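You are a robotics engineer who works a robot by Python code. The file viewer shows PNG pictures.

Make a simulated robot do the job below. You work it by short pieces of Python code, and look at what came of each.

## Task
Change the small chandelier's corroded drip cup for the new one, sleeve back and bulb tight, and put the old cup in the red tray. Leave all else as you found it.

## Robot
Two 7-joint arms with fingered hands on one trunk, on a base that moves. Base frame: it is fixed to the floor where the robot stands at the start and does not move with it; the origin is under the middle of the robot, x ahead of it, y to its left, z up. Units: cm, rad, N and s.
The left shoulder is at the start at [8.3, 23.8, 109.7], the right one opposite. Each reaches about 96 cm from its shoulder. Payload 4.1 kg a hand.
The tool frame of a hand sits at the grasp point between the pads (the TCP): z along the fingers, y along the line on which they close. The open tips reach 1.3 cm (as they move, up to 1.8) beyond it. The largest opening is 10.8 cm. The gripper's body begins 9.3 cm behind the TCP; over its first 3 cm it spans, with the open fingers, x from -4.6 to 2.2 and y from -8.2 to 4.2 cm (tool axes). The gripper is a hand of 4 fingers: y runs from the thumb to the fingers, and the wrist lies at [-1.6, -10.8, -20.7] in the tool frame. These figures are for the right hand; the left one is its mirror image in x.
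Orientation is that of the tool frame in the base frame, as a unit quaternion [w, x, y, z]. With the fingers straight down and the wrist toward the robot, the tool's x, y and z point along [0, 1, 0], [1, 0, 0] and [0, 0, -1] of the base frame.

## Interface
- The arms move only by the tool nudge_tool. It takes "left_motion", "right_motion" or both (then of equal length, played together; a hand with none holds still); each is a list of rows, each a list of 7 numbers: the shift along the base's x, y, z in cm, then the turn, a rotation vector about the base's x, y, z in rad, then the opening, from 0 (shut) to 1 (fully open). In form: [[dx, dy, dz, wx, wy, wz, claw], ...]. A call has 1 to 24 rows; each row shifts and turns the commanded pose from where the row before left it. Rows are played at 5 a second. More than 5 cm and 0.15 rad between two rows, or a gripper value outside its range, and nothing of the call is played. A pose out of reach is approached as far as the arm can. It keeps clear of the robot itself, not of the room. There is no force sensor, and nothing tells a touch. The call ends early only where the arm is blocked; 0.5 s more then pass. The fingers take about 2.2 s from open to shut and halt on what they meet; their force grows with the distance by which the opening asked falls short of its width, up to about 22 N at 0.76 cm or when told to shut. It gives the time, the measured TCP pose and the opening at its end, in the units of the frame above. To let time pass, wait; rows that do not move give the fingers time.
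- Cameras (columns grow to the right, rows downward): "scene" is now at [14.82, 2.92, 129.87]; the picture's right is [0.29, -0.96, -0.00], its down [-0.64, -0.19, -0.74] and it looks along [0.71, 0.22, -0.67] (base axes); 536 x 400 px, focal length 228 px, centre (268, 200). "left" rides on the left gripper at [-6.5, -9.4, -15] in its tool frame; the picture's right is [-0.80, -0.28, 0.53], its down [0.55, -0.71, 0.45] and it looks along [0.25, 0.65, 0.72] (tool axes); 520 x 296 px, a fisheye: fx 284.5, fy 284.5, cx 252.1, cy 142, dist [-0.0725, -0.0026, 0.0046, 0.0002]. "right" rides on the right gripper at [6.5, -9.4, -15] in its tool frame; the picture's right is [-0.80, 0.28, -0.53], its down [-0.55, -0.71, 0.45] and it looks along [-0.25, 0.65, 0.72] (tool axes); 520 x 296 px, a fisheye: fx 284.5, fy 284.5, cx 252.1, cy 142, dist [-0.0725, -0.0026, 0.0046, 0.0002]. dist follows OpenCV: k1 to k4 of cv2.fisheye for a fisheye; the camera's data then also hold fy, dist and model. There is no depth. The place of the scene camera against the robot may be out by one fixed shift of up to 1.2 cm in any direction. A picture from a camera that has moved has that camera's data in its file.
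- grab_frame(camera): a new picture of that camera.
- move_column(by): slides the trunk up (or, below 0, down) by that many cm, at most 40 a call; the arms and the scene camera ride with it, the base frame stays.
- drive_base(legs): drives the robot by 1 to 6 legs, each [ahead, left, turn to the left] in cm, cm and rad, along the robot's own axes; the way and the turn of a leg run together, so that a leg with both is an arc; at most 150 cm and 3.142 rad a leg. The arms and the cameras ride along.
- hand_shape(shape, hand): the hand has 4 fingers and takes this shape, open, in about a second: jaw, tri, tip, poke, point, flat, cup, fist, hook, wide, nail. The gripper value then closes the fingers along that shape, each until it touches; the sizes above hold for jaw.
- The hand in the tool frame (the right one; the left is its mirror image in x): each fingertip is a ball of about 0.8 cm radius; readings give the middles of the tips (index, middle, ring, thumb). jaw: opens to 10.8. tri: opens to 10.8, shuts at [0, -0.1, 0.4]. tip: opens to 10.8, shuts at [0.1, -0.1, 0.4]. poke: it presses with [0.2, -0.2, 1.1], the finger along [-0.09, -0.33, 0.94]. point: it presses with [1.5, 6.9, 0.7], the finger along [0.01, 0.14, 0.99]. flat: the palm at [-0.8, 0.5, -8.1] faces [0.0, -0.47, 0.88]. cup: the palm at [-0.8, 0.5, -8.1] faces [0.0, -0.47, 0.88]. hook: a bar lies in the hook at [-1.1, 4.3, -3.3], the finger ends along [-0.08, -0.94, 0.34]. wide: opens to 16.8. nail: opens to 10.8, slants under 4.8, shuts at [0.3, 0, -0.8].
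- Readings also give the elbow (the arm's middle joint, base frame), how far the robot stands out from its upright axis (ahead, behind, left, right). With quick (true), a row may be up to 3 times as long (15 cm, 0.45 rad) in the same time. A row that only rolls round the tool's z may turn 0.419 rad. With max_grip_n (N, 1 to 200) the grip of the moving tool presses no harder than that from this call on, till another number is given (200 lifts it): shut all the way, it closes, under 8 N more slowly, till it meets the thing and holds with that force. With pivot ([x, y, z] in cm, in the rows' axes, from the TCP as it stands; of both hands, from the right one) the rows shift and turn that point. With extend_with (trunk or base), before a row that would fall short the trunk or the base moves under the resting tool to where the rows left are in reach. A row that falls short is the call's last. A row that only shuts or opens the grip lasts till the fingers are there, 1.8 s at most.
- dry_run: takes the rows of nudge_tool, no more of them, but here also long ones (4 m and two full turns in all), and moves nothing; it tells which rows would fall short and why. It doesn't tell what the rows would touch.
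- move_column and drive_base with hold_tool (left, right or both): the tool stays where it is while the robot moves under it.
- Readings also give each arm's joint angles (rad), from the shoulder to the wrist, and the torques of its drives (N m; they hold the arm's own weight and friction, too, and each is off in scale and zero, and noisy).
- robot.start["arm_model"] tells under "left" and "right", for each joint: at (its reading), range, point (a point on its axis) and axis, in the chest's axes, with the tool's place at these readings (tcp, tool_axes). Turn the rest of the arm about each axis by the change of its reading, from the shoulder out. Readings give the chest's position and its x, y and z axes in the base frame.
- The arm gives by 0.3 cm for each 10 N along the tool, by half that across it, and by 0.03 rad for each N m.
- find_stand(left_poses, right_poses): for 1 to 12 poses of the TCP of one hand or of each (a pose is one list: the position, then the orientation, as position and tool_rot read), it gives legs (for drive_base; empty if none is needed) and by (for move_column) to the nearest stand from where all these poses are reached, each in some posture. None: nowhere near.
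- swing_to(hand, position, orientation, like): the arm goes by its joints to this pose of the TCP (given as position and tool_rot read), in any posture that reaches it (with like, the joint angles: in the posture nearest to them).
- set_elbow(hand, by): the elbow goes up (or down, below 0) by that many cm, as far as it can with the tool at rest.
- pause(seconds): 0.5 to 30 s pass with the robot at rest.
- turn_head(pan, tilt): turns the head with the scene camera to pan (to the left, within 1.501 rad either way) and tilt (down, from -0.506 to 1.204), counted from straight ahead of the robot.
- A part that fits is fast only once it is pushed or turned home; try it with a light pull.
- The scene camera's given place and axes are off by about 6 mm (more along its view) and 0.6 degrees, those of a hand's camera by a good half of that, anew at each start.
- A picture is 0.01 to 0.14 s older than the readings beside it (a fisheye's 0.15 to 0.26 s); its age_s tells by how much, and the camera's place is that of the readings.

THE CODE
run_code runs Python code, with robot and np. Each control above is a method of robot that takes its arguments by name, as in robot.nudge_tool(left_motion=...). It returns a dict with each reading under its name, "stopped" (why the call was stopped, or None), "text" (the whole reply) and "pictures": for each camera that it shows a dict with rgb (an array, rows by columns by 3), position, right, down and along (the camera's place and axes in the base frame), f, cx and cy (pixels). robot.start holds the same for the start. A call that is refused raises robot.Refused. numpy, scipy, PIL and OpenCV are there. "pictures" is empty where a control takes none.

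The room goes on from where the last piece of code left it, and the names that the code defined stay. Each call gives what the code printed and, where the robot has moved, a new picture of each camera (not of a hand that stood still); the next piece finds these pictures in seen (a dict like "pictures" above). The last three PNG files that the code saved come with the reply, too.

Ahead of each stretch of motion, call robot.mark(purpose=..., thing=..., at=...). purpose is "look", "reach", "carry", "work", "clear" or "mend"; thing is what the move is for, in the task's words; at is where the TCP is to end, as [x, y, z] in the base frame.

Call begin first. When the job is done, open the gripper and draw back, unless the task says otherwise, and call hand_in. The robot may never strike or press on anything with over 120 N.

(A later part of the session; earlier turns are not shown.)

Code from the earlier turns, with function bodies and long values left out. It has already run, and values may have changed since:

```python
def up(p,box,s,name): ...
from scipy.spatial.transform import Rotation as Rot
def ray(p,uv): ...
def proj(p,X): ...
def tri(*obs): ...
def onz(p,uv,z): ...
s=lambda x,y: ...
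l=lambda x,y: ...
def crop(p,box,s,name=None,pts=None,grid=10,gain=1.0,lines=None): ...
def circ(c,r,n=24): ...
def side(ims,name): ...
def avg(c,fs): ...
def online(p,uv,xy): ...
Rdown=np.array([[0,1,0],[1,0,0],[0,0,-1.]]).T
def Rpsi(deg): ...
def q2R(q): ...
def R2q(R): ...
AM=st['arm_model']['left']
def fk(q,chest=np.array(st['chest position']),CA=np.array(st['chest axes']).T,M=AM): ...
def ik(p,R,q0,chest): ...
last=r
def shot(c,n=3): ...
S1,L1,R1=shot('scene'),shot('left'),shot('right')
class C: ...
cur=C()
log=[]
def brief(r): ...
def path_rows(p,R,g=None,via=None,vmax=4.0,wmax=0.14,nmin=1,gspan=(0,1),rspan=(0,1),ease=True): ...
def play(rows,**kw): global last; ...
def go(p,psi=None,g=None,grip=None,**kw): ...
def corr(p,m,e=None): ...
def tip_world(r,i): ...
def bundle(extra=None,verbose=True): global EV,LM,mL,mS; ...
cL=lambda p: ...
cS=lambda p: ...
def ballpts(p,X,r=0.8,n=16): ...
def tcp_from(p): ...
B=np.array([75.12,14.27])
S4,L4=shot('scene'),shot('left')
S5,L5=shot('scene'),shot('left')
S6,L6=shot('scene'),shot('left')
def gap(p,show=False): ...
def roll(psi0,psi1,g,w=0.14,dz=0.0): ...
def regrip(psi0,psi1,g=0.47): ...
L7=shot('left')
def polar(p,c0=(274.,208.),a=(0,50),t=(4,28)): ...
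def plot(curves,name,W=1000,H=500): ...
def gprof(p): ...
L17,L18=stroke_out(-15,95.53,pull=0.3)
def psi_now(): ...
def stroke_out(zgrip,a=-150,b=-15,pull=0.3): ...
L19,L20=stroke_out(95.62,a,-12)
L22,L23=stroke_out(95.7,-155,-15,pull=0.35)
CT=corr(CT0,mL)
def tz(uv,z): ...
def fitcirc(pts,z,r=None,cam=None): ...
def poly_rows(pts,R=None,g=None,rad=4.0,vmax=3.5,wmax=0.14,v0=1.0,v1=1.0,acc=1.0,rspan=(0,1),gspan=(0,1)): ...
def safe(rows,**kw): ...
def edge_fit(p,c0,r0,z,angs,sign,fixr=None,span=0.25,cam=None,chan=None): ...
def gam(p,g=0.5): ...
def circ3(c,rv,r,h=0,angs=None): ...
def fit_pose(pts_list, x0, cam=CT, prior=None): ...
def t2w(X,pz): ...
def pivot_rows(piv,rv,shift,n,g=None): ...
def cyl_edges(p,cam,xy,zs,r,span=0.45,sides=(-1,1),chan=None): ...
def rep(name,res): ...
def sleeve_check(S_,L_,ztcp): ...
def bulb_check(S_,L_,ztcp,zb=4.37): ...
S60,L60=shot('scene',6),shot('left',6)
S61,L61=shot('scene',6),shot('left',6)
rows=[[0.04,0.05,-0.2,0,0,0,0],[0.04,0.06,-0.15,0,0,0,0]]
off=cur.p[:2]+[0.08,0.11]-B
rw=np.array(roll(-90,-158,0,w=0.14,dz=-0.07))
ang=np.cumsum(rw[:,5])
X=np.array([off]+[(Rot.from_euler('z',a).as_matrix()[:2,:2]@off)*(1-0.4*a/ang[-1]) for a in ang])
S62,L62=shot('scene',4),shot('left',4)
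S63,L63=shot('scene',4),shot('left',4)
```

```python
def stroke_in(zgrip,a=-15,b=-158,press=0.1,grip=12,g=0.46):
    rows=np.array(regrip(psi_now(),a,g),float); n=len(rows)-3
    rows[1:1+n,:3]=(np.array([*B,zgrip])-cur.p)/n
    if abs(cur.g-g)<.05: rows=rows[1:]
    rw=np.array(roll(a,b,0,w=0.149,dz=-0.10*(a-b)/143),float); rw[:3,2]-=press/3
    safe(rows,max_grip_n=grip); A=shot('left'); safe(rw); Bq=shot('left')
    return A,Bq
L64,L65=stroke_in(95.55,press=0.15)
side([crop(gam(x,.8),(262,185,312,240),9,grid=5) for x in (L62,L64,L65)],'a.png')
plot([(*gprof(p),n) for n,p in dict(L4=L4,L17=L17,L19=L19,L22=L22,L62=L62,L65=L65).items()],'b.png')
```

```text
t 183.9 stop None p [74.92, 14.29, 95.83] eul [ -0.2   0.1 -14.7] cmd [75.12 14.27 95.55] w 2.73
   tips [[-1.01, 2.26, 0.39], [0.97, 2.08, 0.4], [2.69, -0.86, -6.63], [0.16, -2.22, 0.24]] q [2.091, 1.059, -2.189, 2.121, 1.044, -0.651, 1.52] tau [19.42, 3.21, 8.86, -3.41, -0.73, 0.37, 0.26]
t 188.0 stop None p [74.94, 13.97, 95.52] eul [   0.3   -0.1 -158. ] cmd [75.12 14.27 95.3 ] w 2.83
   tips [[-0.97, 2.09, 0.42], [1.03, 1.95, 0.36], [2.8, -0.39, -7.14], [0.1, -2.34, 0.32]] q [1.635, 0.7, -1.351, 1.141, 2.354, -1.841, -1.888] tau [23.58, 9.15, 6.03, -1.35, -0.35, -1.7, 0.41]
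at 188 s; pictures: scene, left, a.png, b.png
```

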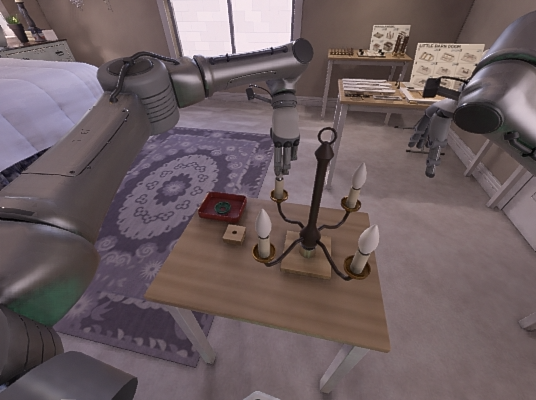

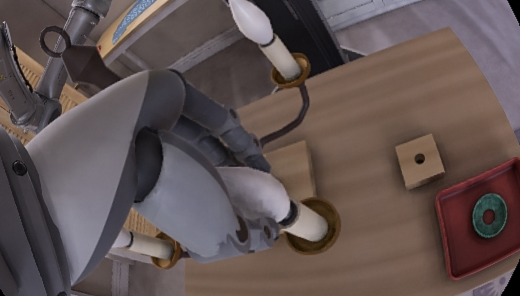

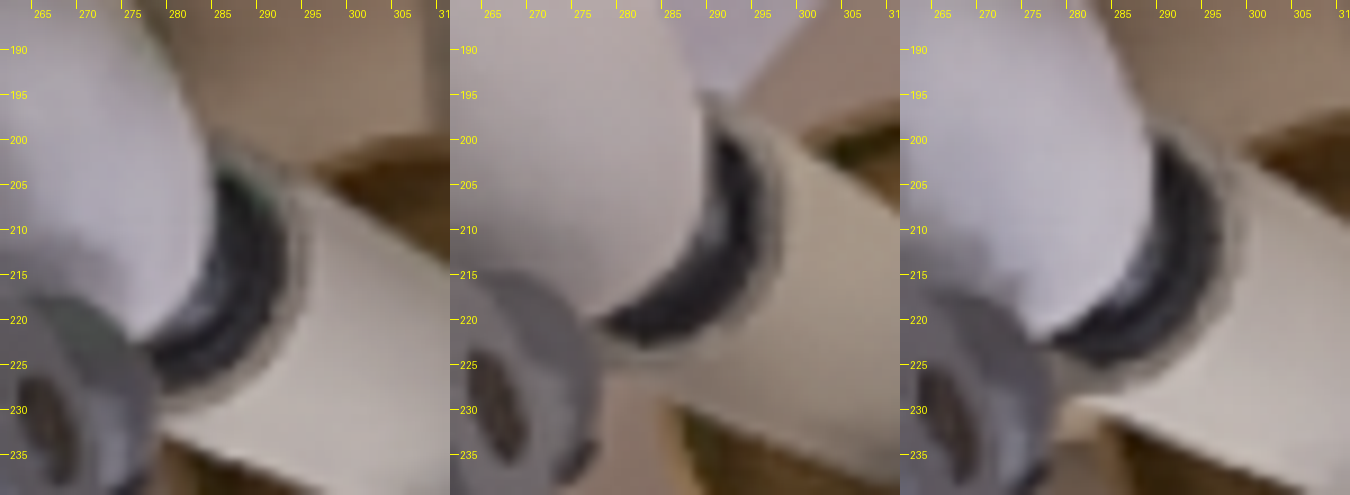

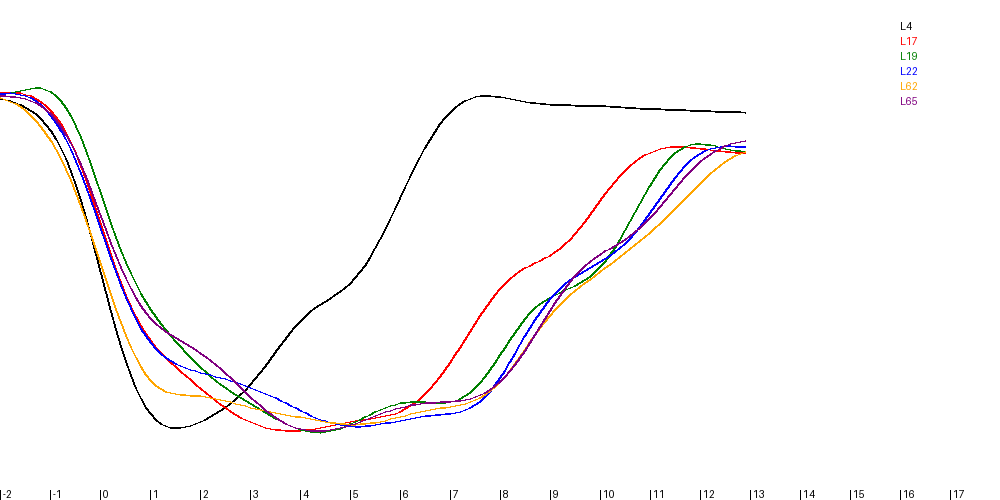

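```python
def sock(p,ztcp):
    zs=ztcp-91.7
    n,o,px=cyl_edges(p,CT,(0.0,-.1),np.arange(zs+2.5,zs+5.5,.15),1.3,span=.45)
    perp=(np.median(o[1])+np.median(o[-1]))/2+np.array([0,-.1])@n
    c=edge_fit(p,(0.0,-.1),2.85,ztcp-85.6,np.arange(130,330,8),0,span=.3,fixr=2.85)
    return round(perp,2),c[0],c[2]
for n,p,z in [('L4 -150',L4,94.9),('L5 -90',L5,95.1),('L6 -25',L6,95.1),('L23 -15 free',L23,96.3),('L22 -155',L22,95.8),('L61 -90',L61,95.88),('L62',L62,95.6),('L63 open',L63,95.5),('L64 -15',L64,95.8),('L65',L65,95.5)]:
    print(n,sock(p,z))
```

```text
L4 -150 (np.float64(0.18), array([0.39, 0.3 ]), 0.091)
L5 -90 (np.float64(0.17), array([ 0.03, -0.08]), 0.125)
L6 -25 (np.float64(0.16), array([ 0.07, -0.21]), 0.138)
L23 -15 free (np.float64(-0.03), array([0.03, 0.24]), 0.172)
L22 -155 (np.float64(0.25), array([0.55, 0.24]), 0.105)
L61 -90 (np.float64(0.42), array([ 0.1 , -0.22]), 0.122)
L62 (np.float64(0.38), array([ 0.3 , -0.26]), 0.093)
L63 open (np.float64(0.38), array([ 0.26, -0.3 ]), 0.084)
L64 -15 (np.float64(-0.1), array([-0.23, -0.09]), 0.126)
L65 (np.float64(0.05), array([-0.14, -0.24]), 0.09)
at 188 s; pictures: none, as the robot has not moved
```

```python
B0=B.copy(); B=np.array([75.13,14.1])
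L66,L67=stroke_in(95.45,press=0.15)
print(sock(L66,95.7)[0],sock(L67,95.45)[0])
side([crop(gam(x,.8),(262,185,312,240),7,grid=5) for x in (L64,L66,L65,L67)],'a.png')
plot([(*gprof(p),n) for n,p in dict(L4=L4,L22=L22,L62=L62,L65=L65,L67=L67,L64=L64,L66=L66).items()],'b.png')
```

```text
t 193.8 stop None p [74.87, 14.11, 95.69] eul [ -0.2   0.1 -14.8] cmd [75.13 14.1  95.45] w 2.82
   tips [[-0.86, 2.07, 0.35], [0.86, 2.03, 0.39], [2.66, -0.82, -6.47], [0.1, -2.34, 0.32]] q [2.059, 1.066, -2.149, 2.121, 1.044, -0.674, 1.508] tau [19.29, 3.78, 8.46, -3.18, -0.74, 0.23, 0.17]
t 197.9 stop None p [74.99, 14.17, 95.52] eul [  -0.    -0.2 -157.7] cmd [75.13 14.1  95.2 ] w 2.91
   tips [[-0.9, 2.0, 0.44], [0.91, 2.0, 0.45], [2.74, -0.36, -7.12], [0.1, -2.34, 0.32]] q [1.641, 0.698, -1.356, 1.138, 2.356, -1.843, -1.885] tau [25.24, 7.03, 7.85, -1.42, 0.21, -0.48, 0.18]
0.17 0.17
at 198 s; pictures: scene, a.png, b.png
```

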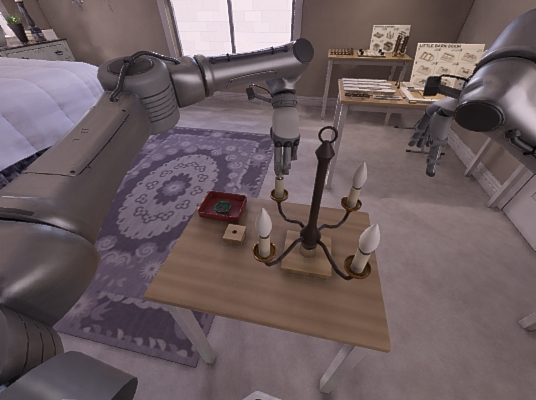

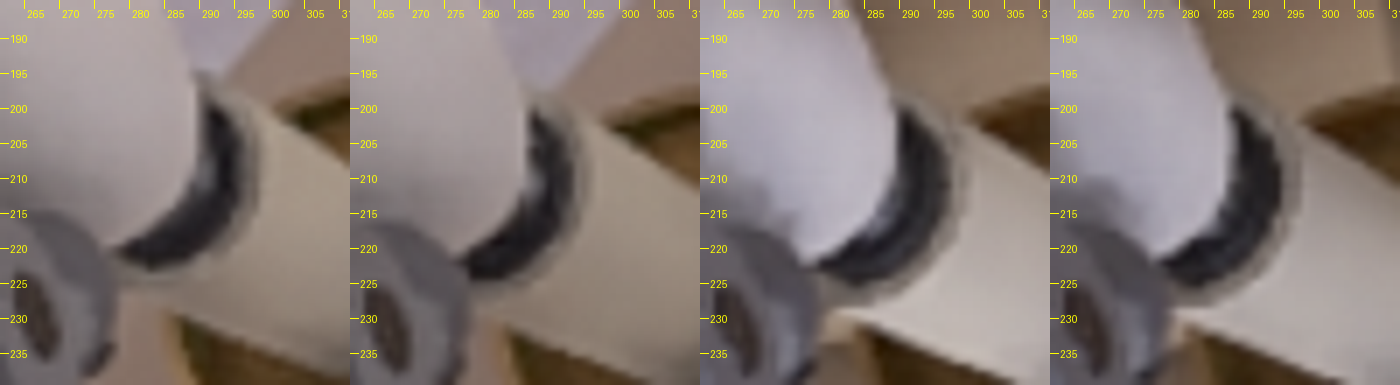

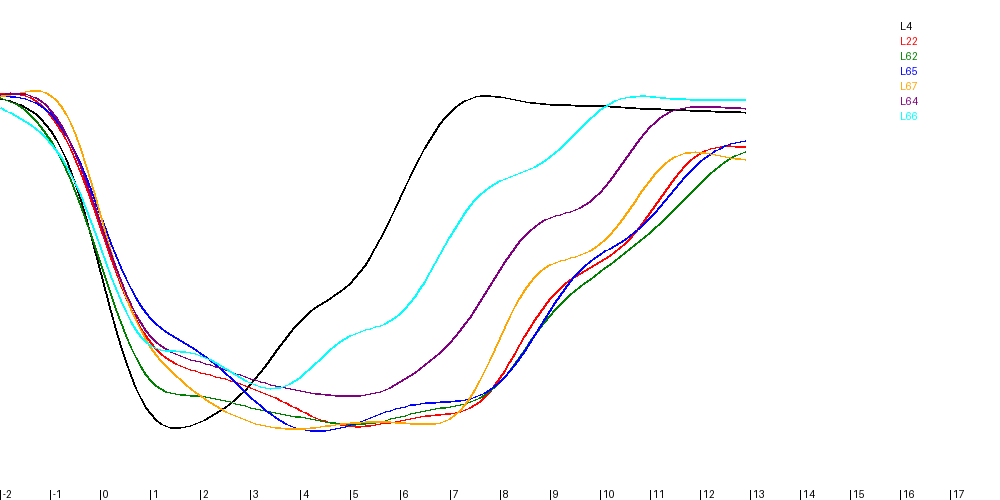

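```python
seq=[]
z=95.35
for k in range(3):
    A_,B_=stroke_in(z,press=0.05); seq.append((A_,B_)); print('centre',sock(A_,z+.25)[0],sock(B_,z+.1)[0]); z-=0.1
    if abs(last['left_joint torques'][6]-0.17)>0.2 or last['stopped']: break
side([crop(gam(x,.8),(262,185,312,240),7,grid=5) for x in [L67]+[s_[1] for s_ in seq]],'a.png')
plot([(*gprof(p),n) for n,p in dict(L4=L4,L67=L67,**{'s%d'%i:s_[1] for i,s_ in enumerate(seq)}).items()],'b.png')
```

```text
t 203.5 stop None p [75.03, 14.15, 95.56] eul [ -0.1   0.1 -15. ] cmd [75.13 14.1  95.35] w 2.92
   tips [[-1.05, 2.04, 0.41], [0.91, 2.0, 0.45], [2.61, -0.8, -6.48], [0.09, -2.32, 0.18]] q [2.061, 1.063, -2.155, 2.119, 1.031, -0.668, 1.517] tau [19.38, 3.71, 8.7, -3.11, -0.87, 0.04, 0.21]
t 207.6 stop None p [74.94, 14.12, 95.35] eul [   0.1   -0.2 -158.1] cmd [75.13 14.1  95.2 ] w 2.88
   tips [[-1.01, 1.92, 0.37], [0.93, 2.02, 0.42], [2.72, -0.46, -7.08], [0.01, -2.38, 0.32]] q [1.632, 0.698, -1.351, 1.145, 2.347, -1.84, -1.888] tau [25.26, 8.7, 8.15, -1.04, -0.13, -0.18, 0.19]
centre 0.19 0.19
t 213.4 stop None p [75.03, 14.09, 95.48] eul [ -0.2  -0.  -14.8] cmd [75.13 14.1  95.25] w 2.84
   tips [[-0.91, 2.19, 0.43], [0.9, 2.1, 0.53], [2.77, -0.65, -6.39], [0.11, -2.32, 0.28]] q [2.075, 1.058, -2.18, 2.121, 1.019, -0.654, 1.534] tau [19.52, 3.09, 8.28, -2.81, -0.65, 0.08, 0.14]
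t 217.5 stop None p [75.03, 14.03, 95.29] eul [  -0.2   -0.3 -158.2] cmd [75.13 14.1  95.1 ] w 2.68
   tips [[-0.88, 1.97, 0.4], [0.86, 1.94, 0.58], [2.88, -0.44, -7.12], [0.11, -2.32, 0.28]] q [1.644, 0.693, -1.368, 1.133, 2.36, -1.843, -1.897] tau [23.56, 9.05, 8.15, -1.15, -0.01, -0.37, 0.18]
centre 0.14 0.19
t 223.3 stop None p [74.93, 14.17, 95.35] eul [ -0.    0.2 -14.9] cmd [75.13 14.1  95.15] w 2.83
   tips [[-0.98, 2.07, 0.42], [0.94, 2.1, 0.5], [2.69, -0.77, -6.61], [0.11, -2.32, 0.28]] q [2.047, 1.066, -2.136, 2.119, 1.038, -0.682, 1.504] tau [19.86, 3.49, 9.02, -3.35, -0.88, 0.11, 0.21]
t 227.5 stop None p [74.96, 14.05, 95.22] eul [  -0.    -0.2 -158. ] cmd [75.13 14.1  95.  ] w 2.84
   tips [[-0.96, 1.97, 0.33], [0.94, 2.1, 0.5], [2.75, -0.37, -7.05], [0.11, -2.32, 0.28]] q [1.644, 0.695, -1.37, 1.133, 2.361, -1.84, -1.897] tau [24.78, 6.38, 8.73, -1.21, 0.22, 0.19, 0.06]
centre 0.15 0.19
at 227 s; pictures: scene, a.png, b.png
```

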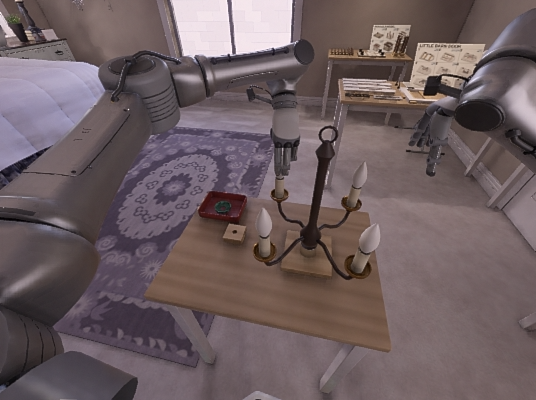

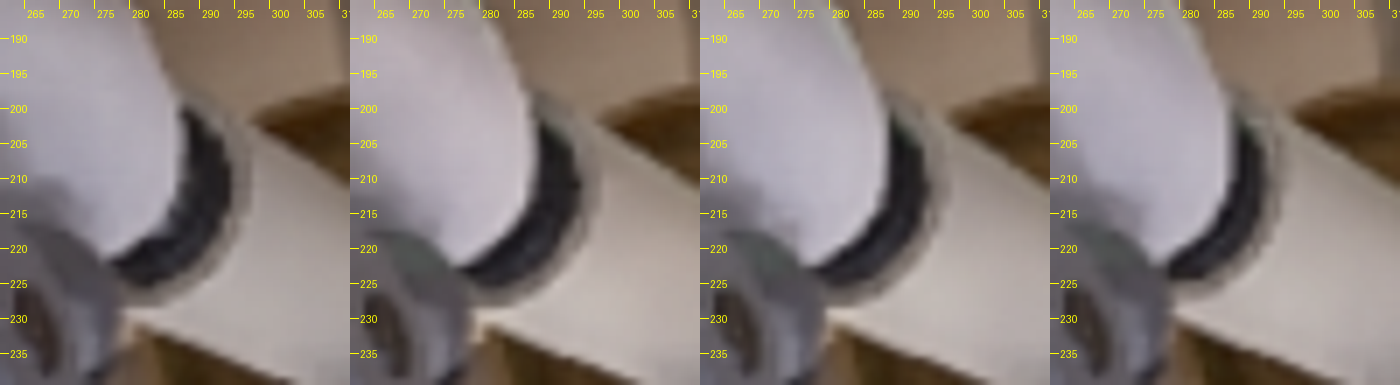

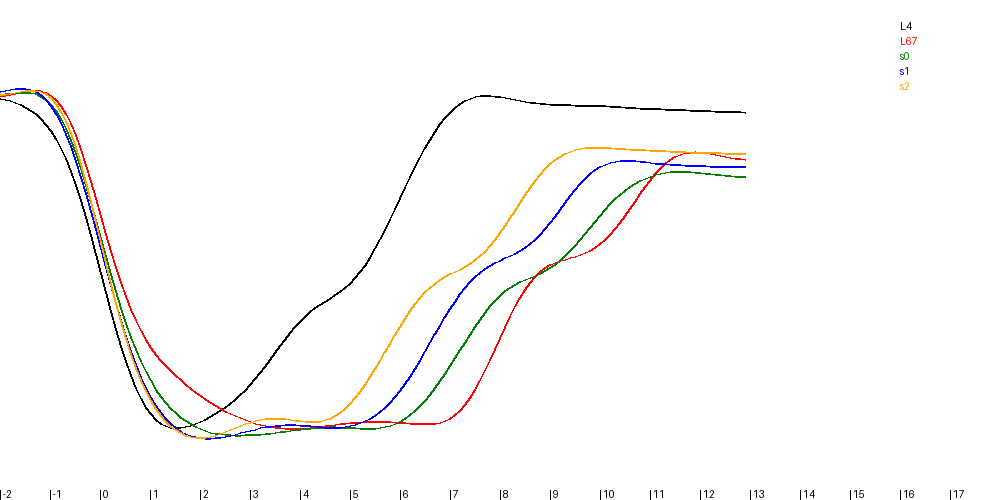

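```python
for k in range(2):
    A_,B_=stroke_in(z,press=0.05); seq.append((A_,B_)); print('centre',sock(A_,z+.25)[0],sock(B_,z+.1)[0]); z-=0.1
    if abs(last['left_joint torques'][6]-0.17)>0.2 or last['stopped']: break
side([crop(gam(x,.8),(262,185,312,240),7,grid=5) for x in [L4]+[s_[1] for s_ in seq[2:]]],'a.png')
plot([(*gprof(p),n) for n,p in dict(L4=L4,L7=L7,L6=L6,**{'end%d'%i:s_[1] for i,s_ in enumerate(seq) if i>=2},**{'start%d'%i:s_[0] for i,s_ in enumerate(seq) if i>=3}).items()],'b.png')
```

```text
t 233.2 stop None p [74.99, 14.03, 95.22] eul [ -0.2   0.1 -15. ] cmd [75.13 14.1  95.05] w 2.77
   tips [[-0.97, 1.98, 0.32], [0.94, 2.1, 0.5], [2.69, -0.71, -6.54], [0.11, -2.32, 0.28]] q [2.056, 1.058, -2.161, 2.117, 1.023, -0.665, 1.522] tau [19.49, 3.06, 8.91, -3.54, -0.86, 0.12, 0.2]
t 237.3 stop None p [74.78, 14.16, 95.08] eul [  -0.2   -0.1 -158.2] cmd [75.13 14.1  94.9 ] w 2.7
   tips [[-1.0, 1.89, 0.4], [0.96, 2.01, 0.37], [2.74, -0.45, -7.08], [0.06, -2.44, 0.31]] q [1.646, 0.696, -1.377, 1.14, 2.363, -1.834, -1.895] tau [25.95, 7.15, 8.29, -1.48, 0.09, -0.1, 0.15]
centre 0.18 0.21
t 242.9 stop None p [74.83, 14.1, 95.1] eul [  0.    0.  -15.1] cmd [75.13 14.1  94.95] w 2.78
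   tips [[-1.03, 2.1, 0.33], [0.9, 2.07, 0.49], [2.73, -0.71, -6.56], [0.12, -2.32, 0.27]] q [2.059, 1.061, -2.164, 2.122, 1.014, -0.665, 1.529] tau [19.15, 3.72, 8.75, -2.85, -0.83, 0.15, 0.22]
t 246.9 stop None p [74.89, 14.12, 94.97] eul [   0.2   -0.4 -158.2] cmd [75.13 14.1  94.8 ] w 2.65
   tips [[-1.04, 1.93, 0.36], [0.95, 2.02, 0.37], [2.7, -0.48, -7.08], [0.14, -2.37, 0.29]] q [1.621, 0.696, -1.344, 1.147, 2.34, -1.84, -1.887] tau [24.64, 6.42, 8.05, -0.56, 0.8, -0.09, 0.06]
centre 0.15 0.22
at 247 s; pictures: scene, a.png, b.png
```

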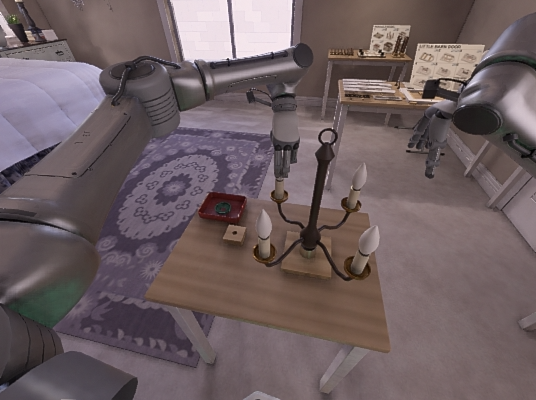

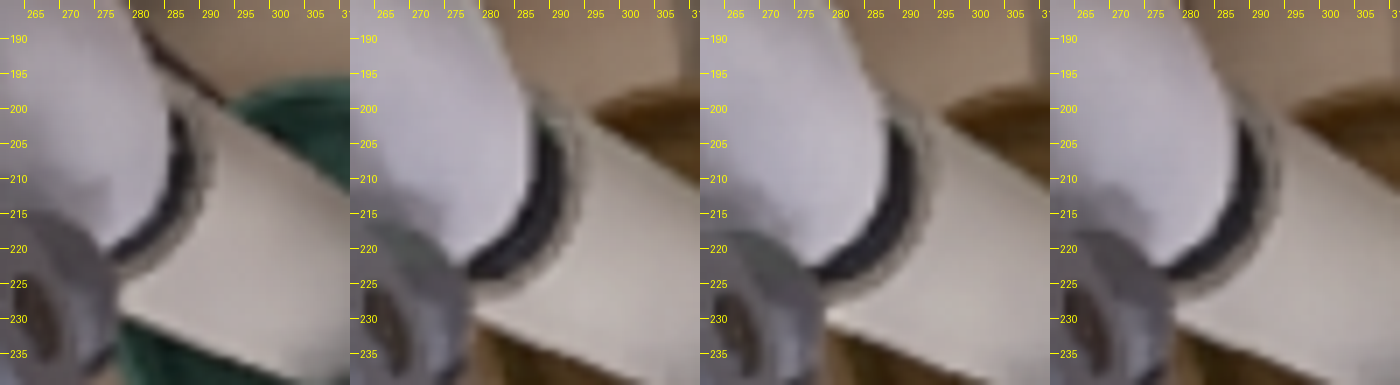

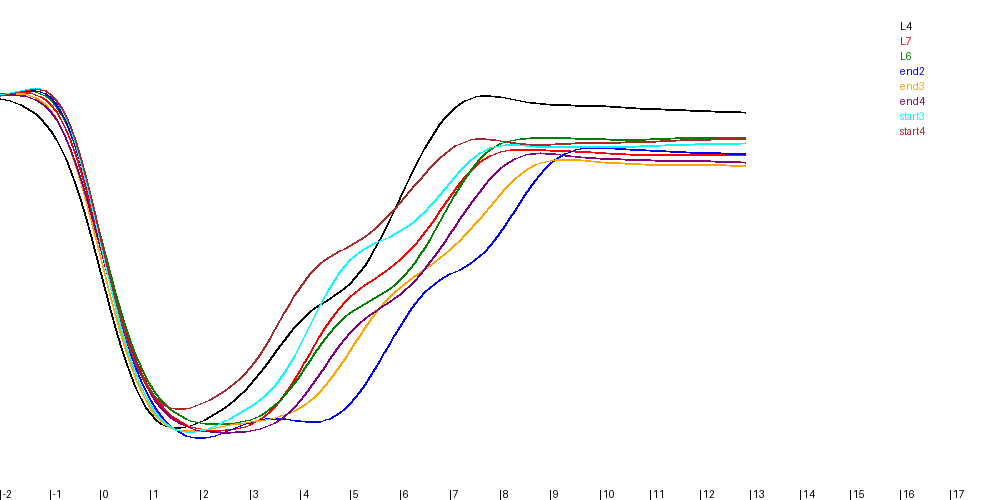

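```python
def wrist(r):
    q=r['left_joint angles']; CA=np.array(r['chest axes']).T; R=np.eye(3); ax=[]
    for i in range(7):
        a=np.array(AM['axis'][i]); ax.append(CA@R@a); R=R@Rot.from_rotvec(a/np.linalg.norm(a)*(q[i]-AM['at'][i])).as_matrix()
    Rt=q2R(r['left_tool_rot']); return np.array(ax[4:])@Rt,Rt   # axes in the tool frame
free=[r for r in log if r['left_gripper_width']>3.8 or r['left_position'][2]>96.6 or r['left_position'][0]<70 or r['left_position'][2]<92]
A_=[];y=[]
for r in free:
    ax,Rt=wrist(r); gt=Rt.T@[0,0,1.]
    for k in range(3):
        A_.append(np.r_[np.cross(gt,ax[k])[:2]+0,np.cross(gt,ax[k])[2],np.eye(3)[k]]); y.append(r['left_joint torques'][4+k])
A_=np.array(A_);y=np.array(y); W=np.tile([1,1,3.],len(free)); co=np.linalg.lstsq(A_*W[:,None],y*W,rcond=None)[0]; print(co,(y-A_@co).reshape(-1,3).std(0))
rw_=np.array([-1.6,10.8,20.7+0.35]); rw_/=np.linalg.norm(rw_)
def twist(r):
    ax,Rt=wrist(r); gt=Rt.T@[0,0,1.]
    res=np.array([r['left_joint torques'][4+k]-np.r_[np.cross(gt,ax[k]),np.eye(3)[k]]@co for k in range(3)])
    M=np.linalg.solve(ax,res); return float(M@rw_/rw_[2]),M   # + = clockwise from above
for r in log:
    if abs(r['left_position'][0]-75)<.6 and 94<r['left_position'][2]<96.6:
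        e=Rot.from_matrix(q2R(r['left_tool_rot'])@Rdown.T).as_euler('xyz',degrees=True)[2]; T_,M=twist(r); print(r['clock'],round(e),round(T_,2),M)
```

```text
[ 0.    0.73  0.45 -0.59 -0.09  0.17] [0.1  0.15 0.04]
8.8 -150 -0.01 [ 0.   -0.06  0.02]
10.8 -150 0.04 [ 0.39 -0.12  0.13]
13.2 -90 -0.07 [-0.13  0.75 -0.47]
15.7 -25 -0.07 [-0.97  0.8  -0.55]
20.8 -150 0.04 [ 0.35 -0.27  0.2 ]
24.7 -15 -0.03 [-0.25  0.61 -0.36]
29.9 -150 -0.03 [ 0.69 -0.18  0.11]
33.8 -15 -0.05 [-0.72  1.14 -0.68]
39.0 -150 -0.02 [ 0.35 -0.12  0.06]
42.9 -15 -0.02 [-1.15  0.86 -0.54]
48.2 -150 -0.09 [ 0.61 -0.14  0.03]
52.1 -15 0.01 [-0.97  1.02 -0.59]
57.4 -150 0.04 [ 0.51 -0.2   0.18]
61.3 -15 0.06 [-1.01  0.98 -0.52]
66.3 -150 0.01 [ 0.54 -0.11  0.11]
70.4 -15 0.02 [-0.87  1.01 -0.56]
75.7 -165 0.07 [ 0.74 -0.14  0.19]
80.0 -12 0.06 [-0.36  0.64 -0.29]
80.7 -12 0.01 [-1.25  0.8  -0.5 ]
85.9 -155 -0.01 [ 0.24 -0.07  0.04]
90.1 -15 0.04 [ 0.12 -0.    0.06]
174.5 -90 0.03 [ 0.05  0.28 -0.1 ]
177.4 -157 -0.03 [ 0.49  0.12 -0.05]
179.0 -158 0.05 [-0.02 -0.1   0.1 ]
183.9 -15 -0.04 [ 0.37 -0.41  0.2 ]
188.0 -158 0.02 [-0.08 -1.29  0.67]
193.8 -15 0.02 [ 0.48 -0.25  0.19]
197.9 -158 0.03 [-0.18 -0.1   0.06]
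203.5 -15 -0.04 [ 0.23 -0.11  0.04]
207.6 -158 -0.05 [ 0.24  0.04 -0.05]
213.4 -15 0.02 [ 0.68 -0.12  0.13]
217.5 -158 -0.0 [ 0.07 -0.06  0.04]
223.3 -15 -0.03 [ 0.22 -0.16  0.07]
227.5 -158 0.02 [ 0.05  0.49 -0.22]
233.2 -15 -0.01 [ 0.25 -0.17  0.09]
237.3 -158 -0.02 [ 0.06  0.19 -0.11]
242.9 -15 -0.03 [ 0.28 -0.21  0.1 ]
246.9 -158 0.09 [-0.61  0.42 -0.17]
at 247 s; pictures: none, as the robot has not moved
```

```python
rows=np.array(regrip(psi_now(),-15,0.46),float); n=len(rows)-3
rows[1:1+n,:3]=(np.array([*B,94.87])-cur.p)/n
r=safe(rows,max_grip_n=12); print('twist',twist(r)); T0=shot('left',4); tp=[T0]
for k in range(3):
    r=play([[0,0,-0.008,0,0,-0.12,0],[0,0,-0.008,0,0,-0.14,0],[0,0,-0.008,0,0,-0.14,0],[0,0,0,0,0,-0.1,0]]); tw=twist(r); print('psi',round(psi_now()),'twist',tw); tp.append(shot('left',4))
    if tw[0]>0.17 or r['stopped']: break
side([crop(gam(x,.8),(225,150,312,245),4,grid=10) for x in tp],'a.png')
plot([(*gprof(p),n) for n,p in dict(L4=L4,L5=L5,start4=seq[4][0],**{'t%d'%i:s_ for i,s_ in enumerate(tp)}).items()],'b.png')
```

```text
t 252.3 stop None p [74.92, 14.18, 94.93] eul [ -0.2  -0.  -15.3] cmd [75.13 14.1  94.87] w 2.69
   tips [[-1.02, 2.01, 0.35], [0.94, 2.14, 0.45], [2.72, -0.74, -6.56], [0.11, -2.3, 0.3]] q [1.939, 1.094, -2.021, 2.124, 1.014, -0.752, 1.468] tau [19.33, 4.62, 9.1, -2.02, -0.81, 0.1, 0.16]
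twist (0.013556868949733585, array([ 0.41, -0.12,  0.11]))
t 253.7 stop None p [75.09, 14.18, 94.82] eul [ -0.   -0.1 -43.5] cmd [75.13 14.1  94.85] w 2.6
   tips [[-0.98, 2.02, 0.46], [0.82, 2.04, 0.42], [2.66, -0.39, -7.13], [0.11, -2.3, 0.3]] q [2.014, 1.1, -2.114, 2.035, 1.435, -0.394, 0.681] tau [20.99, 2.75, 9.45, -2.92, -0.67, 1.0, 0.09]
psi -44 twist (0.23683146491216725, array([-0.12, -0.5 ,  0.49]))
at 254 s; pictures: scene, left, a.png, b.png
```

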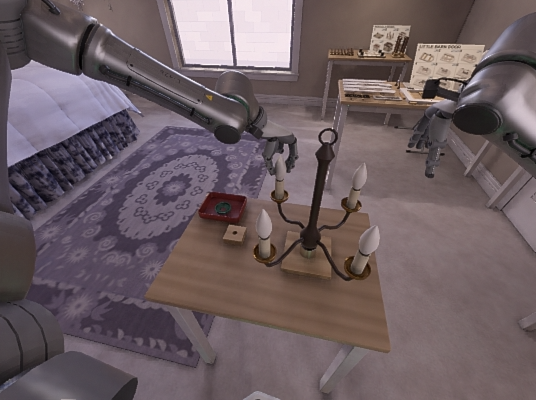

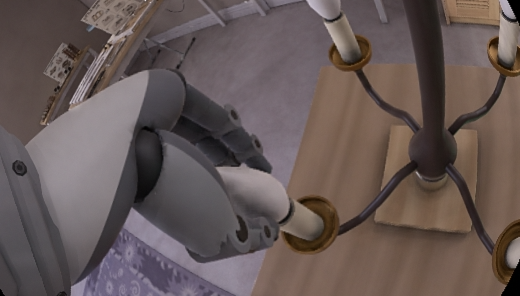

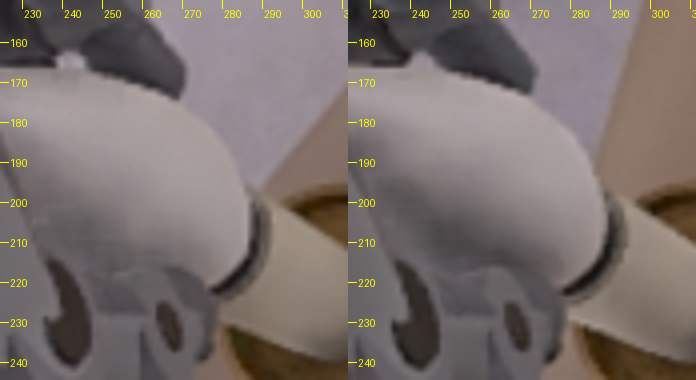

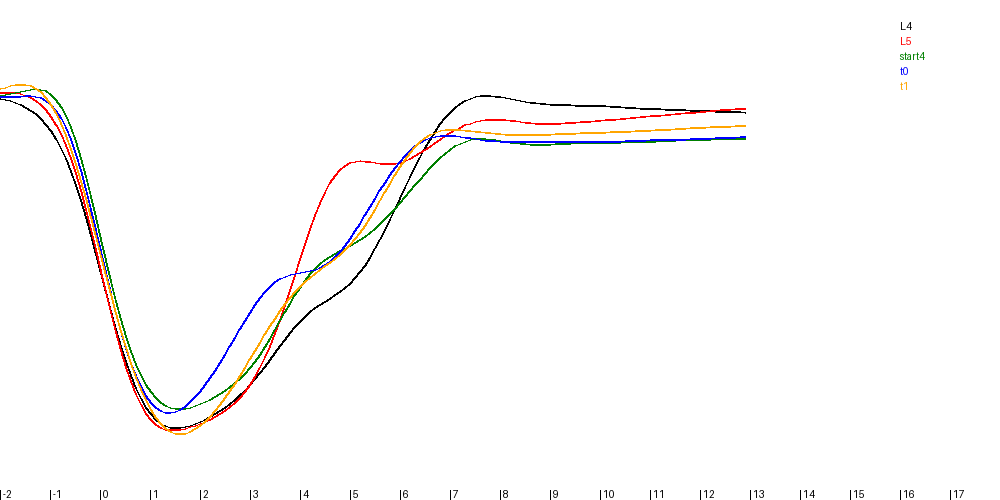

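```python
r=play([[0,0,-0.008,0,0,-0.1,0],[0,0,-0.008,0,0,-0.12,0],[0,0,0,0,0,-0.12,0],[0,0,0,0,0,-0.1,0]]); tw=twist(r); print('psi',round(psi_now()),'twist',tw); tp.append(shot('left',4)); St=shot('scene',4)
for k in range(2):
    r2=robot.pause(seconds=0.5); print(twist(r2),r2['left_joint torques'][4:])
side([crop(gam(x,.8),(225,150,312,245),5,grid=10) for x in tp],'a.png')
side([crop(gam(x,.8),(245,120,390,285),5,grid=10) for x in (S5,St)],'b.png')
```

```text
t 255.0 stop None p [75.15, 14.19, 94.86] eul [  0.2  -0.2 -68.4] cmd [75.13 14.1  94.83] w 2.57
   tips [[-0.95, 2.12, 0.5], [1.0, 1.91, 0.41], [2.66, -0.39, -7.13], [0.11, -2.3, 0.3]] q [1.827, 1.114, -1.77, 1.854, 2.103, -0.627, -0.339] tau [20.56, 2.94, 10.3, 0.42, 1.08, -0.59, 0.29]
psi -69 twist (0.3710812795714891, array([ 0.31, -2.23,  1.54]))
(0.27472954374999464, array([ 0.4 , -2.07,  1.37])) [0.97, -0.61, 0.33]
(0.2326519153365948, array([ 0.28, -1.95,  1.25])) [0.92, -0.44, 0.35]
at 256 s; pictures: scene, left, a.png, b.png
```

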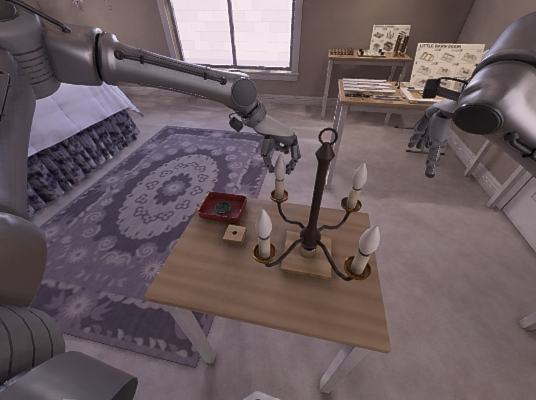

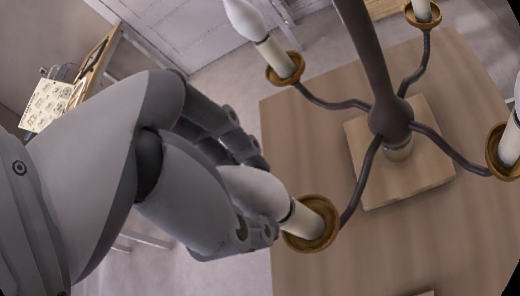

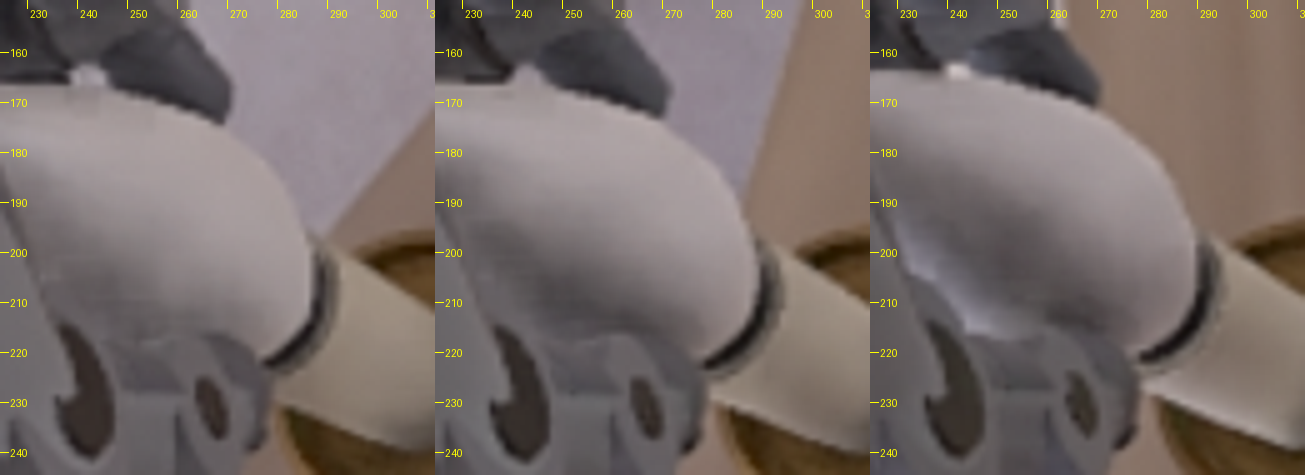

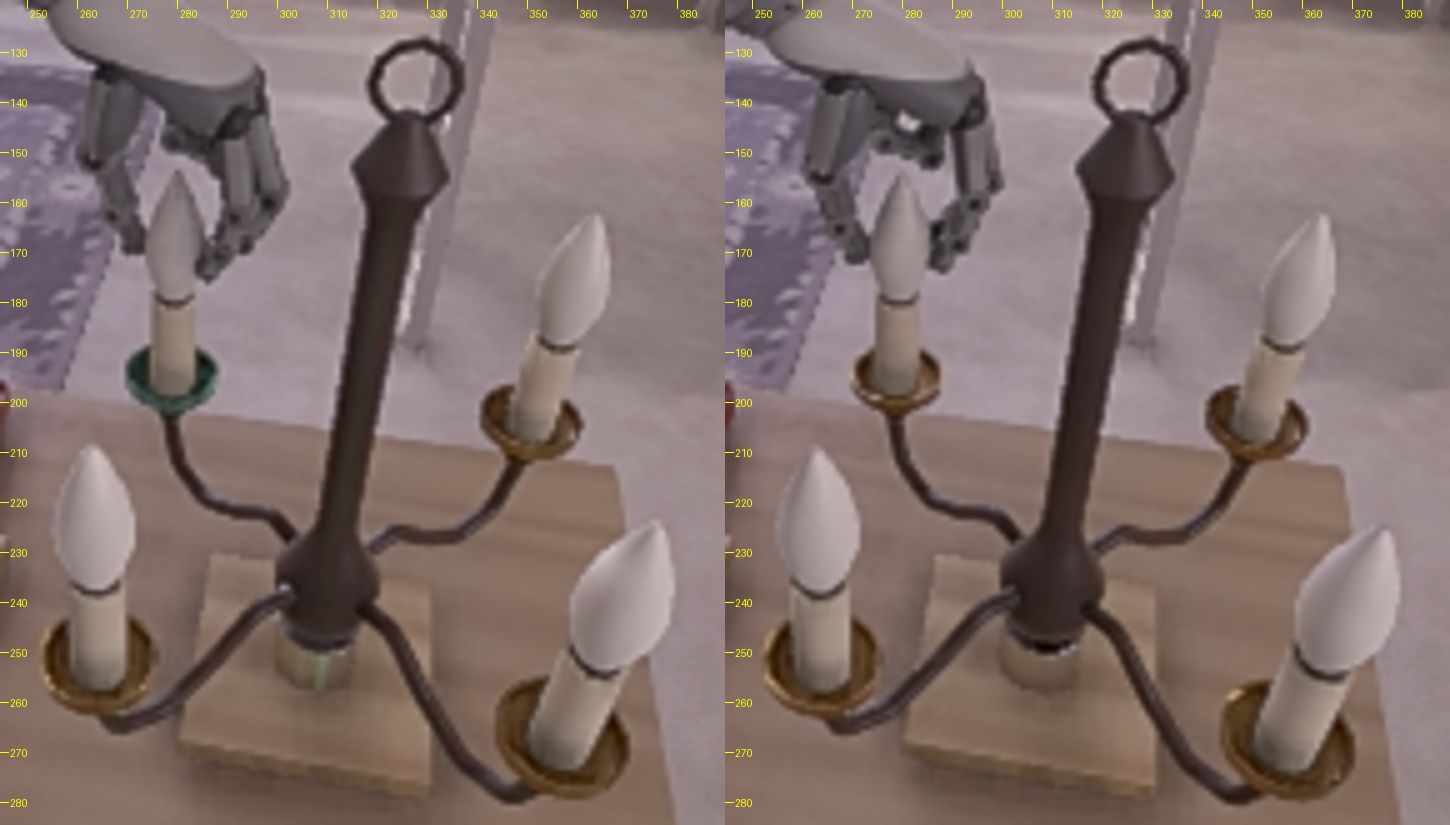

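```python
robot.mark(purpose="clear",thing="bulb and chandelier",at=[64,35,104])
r=play([[0,0,0,0,0,0,0.52]]); Lr=shot('left',4)
rows=poly_rows([[*B,106],[64,35,104]],-30,1.0,rad=[3],rspan=(.35,1),gspan=(.3,1),v0=0.9,v1=1.0)
r=safe(rows); Sf,Lf=shot('scene',6),shot('left',6)
side([crop(gam(x,.8),(185,120,390,290),3,grid=None) for x in (S1,Sf)],'a.png')
side([crop(gam(x,.8),(262,145,298,208),14,grid=5) for x in (S1,Sf)],'b.png')
side([crop(gam(Lr,.8),(205,150,345,270),5,grid=10),crop(gam(Lf,.8),(0,0,520,296),2,grid=None)],'c.png')
print(S1['position'],Sf['position'])
```

```text
t 257.7 stop None p [74.85, 14.15, 94.96] eul [ -0.1   0.  -68.8] cmd [75.13 14.1  94.83] w 5.59
   tips [[-0.86, 3.5, 0.55], [0.82, 3.66, 0.42], [2.7, -0.66, -5.99], [0.31, -3.66, 0.2]] q [1.822, 1.112, -1.765, 1.852, 2.11, -0.637, -0.346] tau [21.33, 5.52, 10.26, -3.41, -0.56, 0.7, 0.19]
t 261.4 stop None p [63.91, 34.92, 104.01] eul [  0.    0.  -30.4] cmd [ 64.  35. 104.] w 10.32
   tips [[-1.01, 6.21, 0.36], [0.96, 6.11, 0.46], [2.7, -0.66, -5.99], [0.74, -6.13, 0.14]] q [2.072, 1.78, -1.901, 2.271, 1.71, -0.838, 0.351] tau [11.55, -4.15, 9.69, -3.44, -1.01, 0.68, 0.21]
[ 24.78   2.94 129.87] [ 24.75   2.95 130.48]
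at 261 s; pictures: scene, left, a.png, b.png, c.png
```

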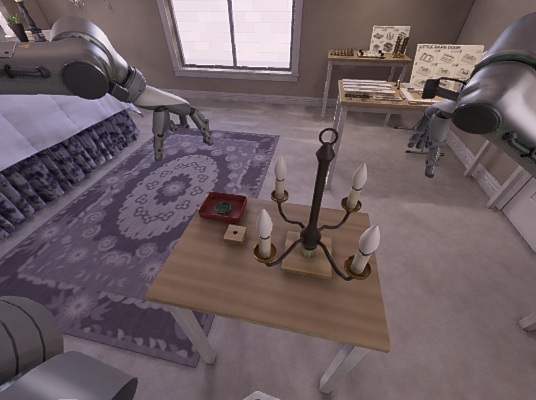

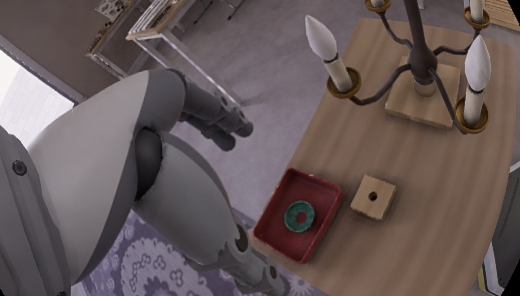

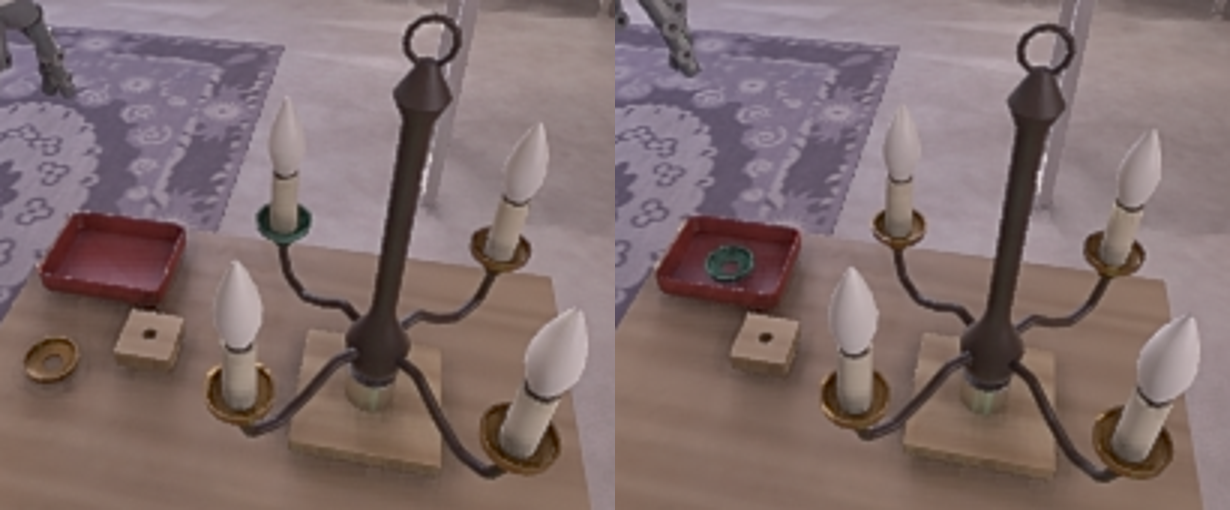

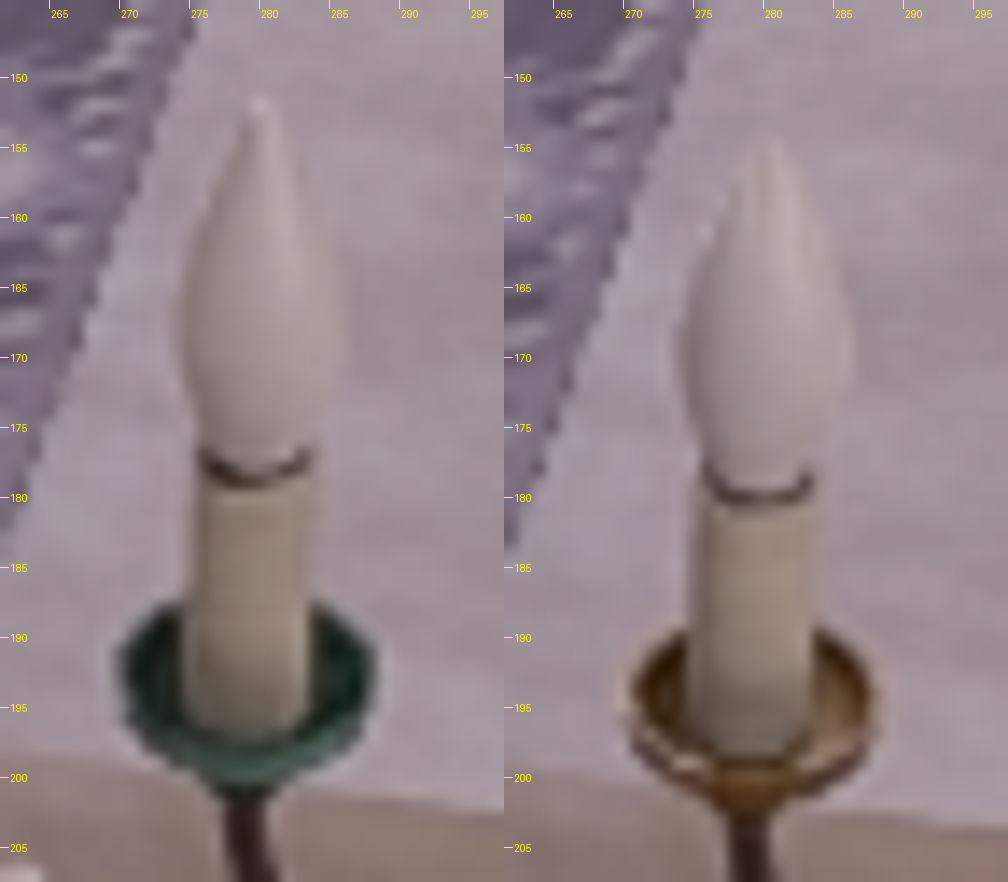

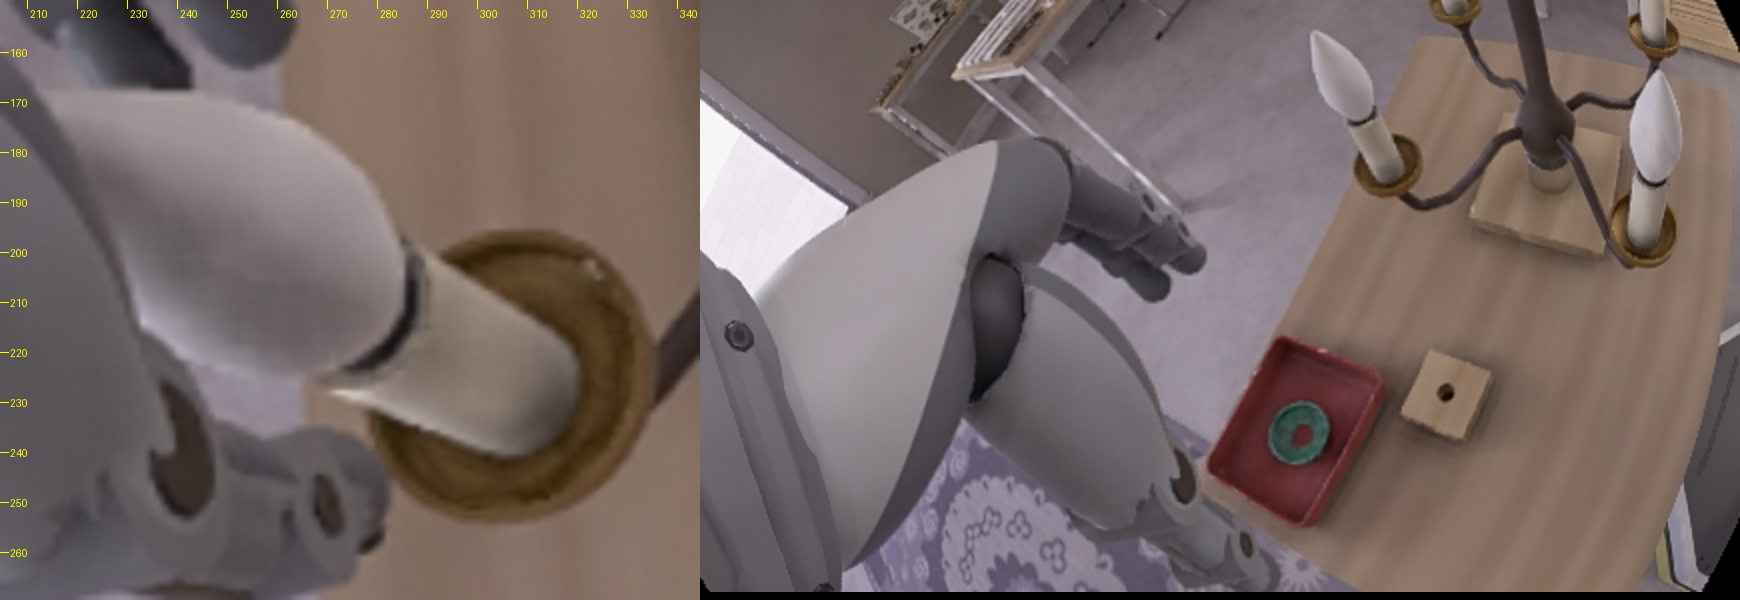

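```python
for n,p,tip,ring in (('start',S1,(280.1,151.6),(279.6,178.8)),('end',Sf,(280.2,153.9),(279.7,180.2))):
    c=cS(p); print(n,online(c,tip,B0),online(c,ring,B0-[1.0,.25]))
c=cL(Lf)
side([crop(gam(Lf,.8),(295,8,370,108),9,grid=None,pts=np.r_[proj(c,[LM['gtip']]),proj(c,circ(LM['gcup'],2.85,16))]),crop(gam(Lf,.8),(445,28,500,140),8,grid=None,pts=np.r_[proj(c,[LM['ntip']]),proj(c,circ(LM['ncup'],2.85,16))])],'a.png')
print('block hole',onz(c,(372.5,196),74.33),'was',LM['hole'])
```

```text
start [75.09 14.41 99.82] [74.12 14.03 91.72]
end [75.1  14.37 99.75] [74.12 14.   91.83]
block hole [65.96 26.13 74.33] was [65.84 26.27 74.33]
at 261 s; pictures: a.png
```

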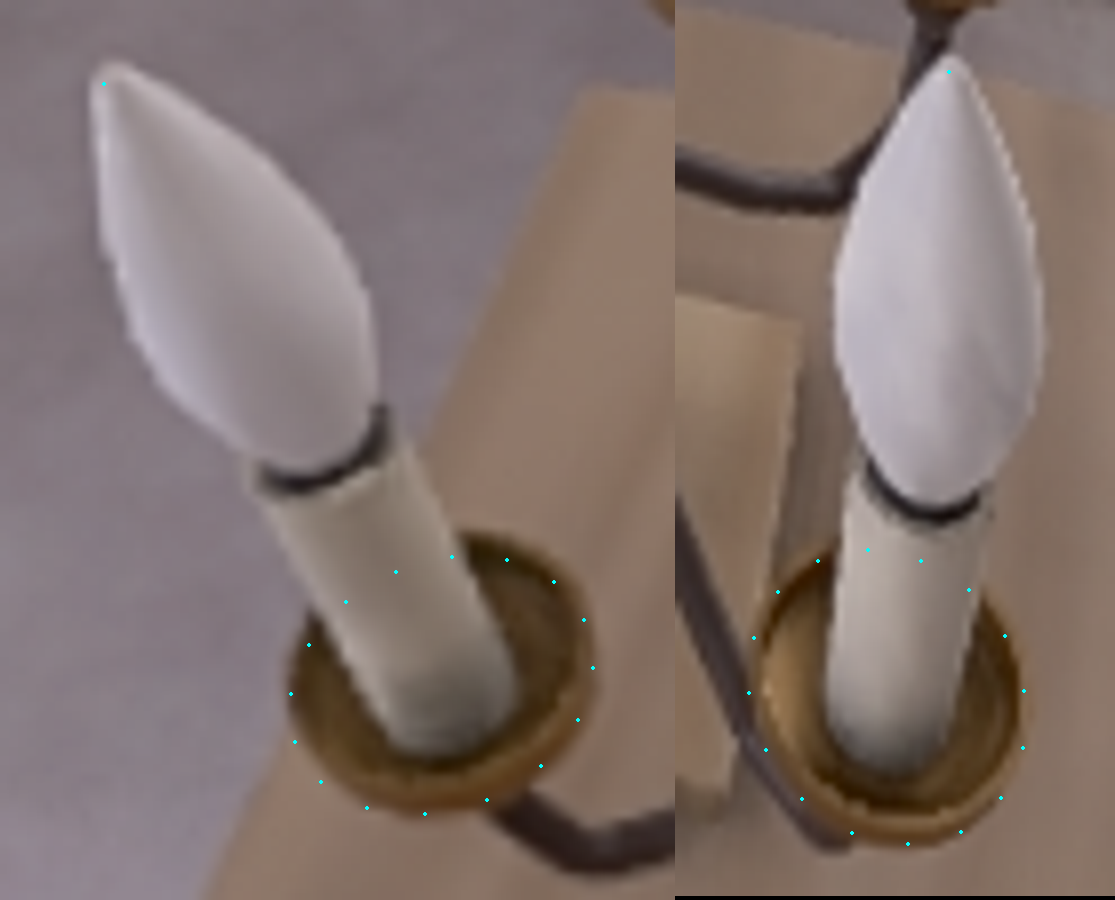

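Request:
hand_in()

```text
Handed in.
```

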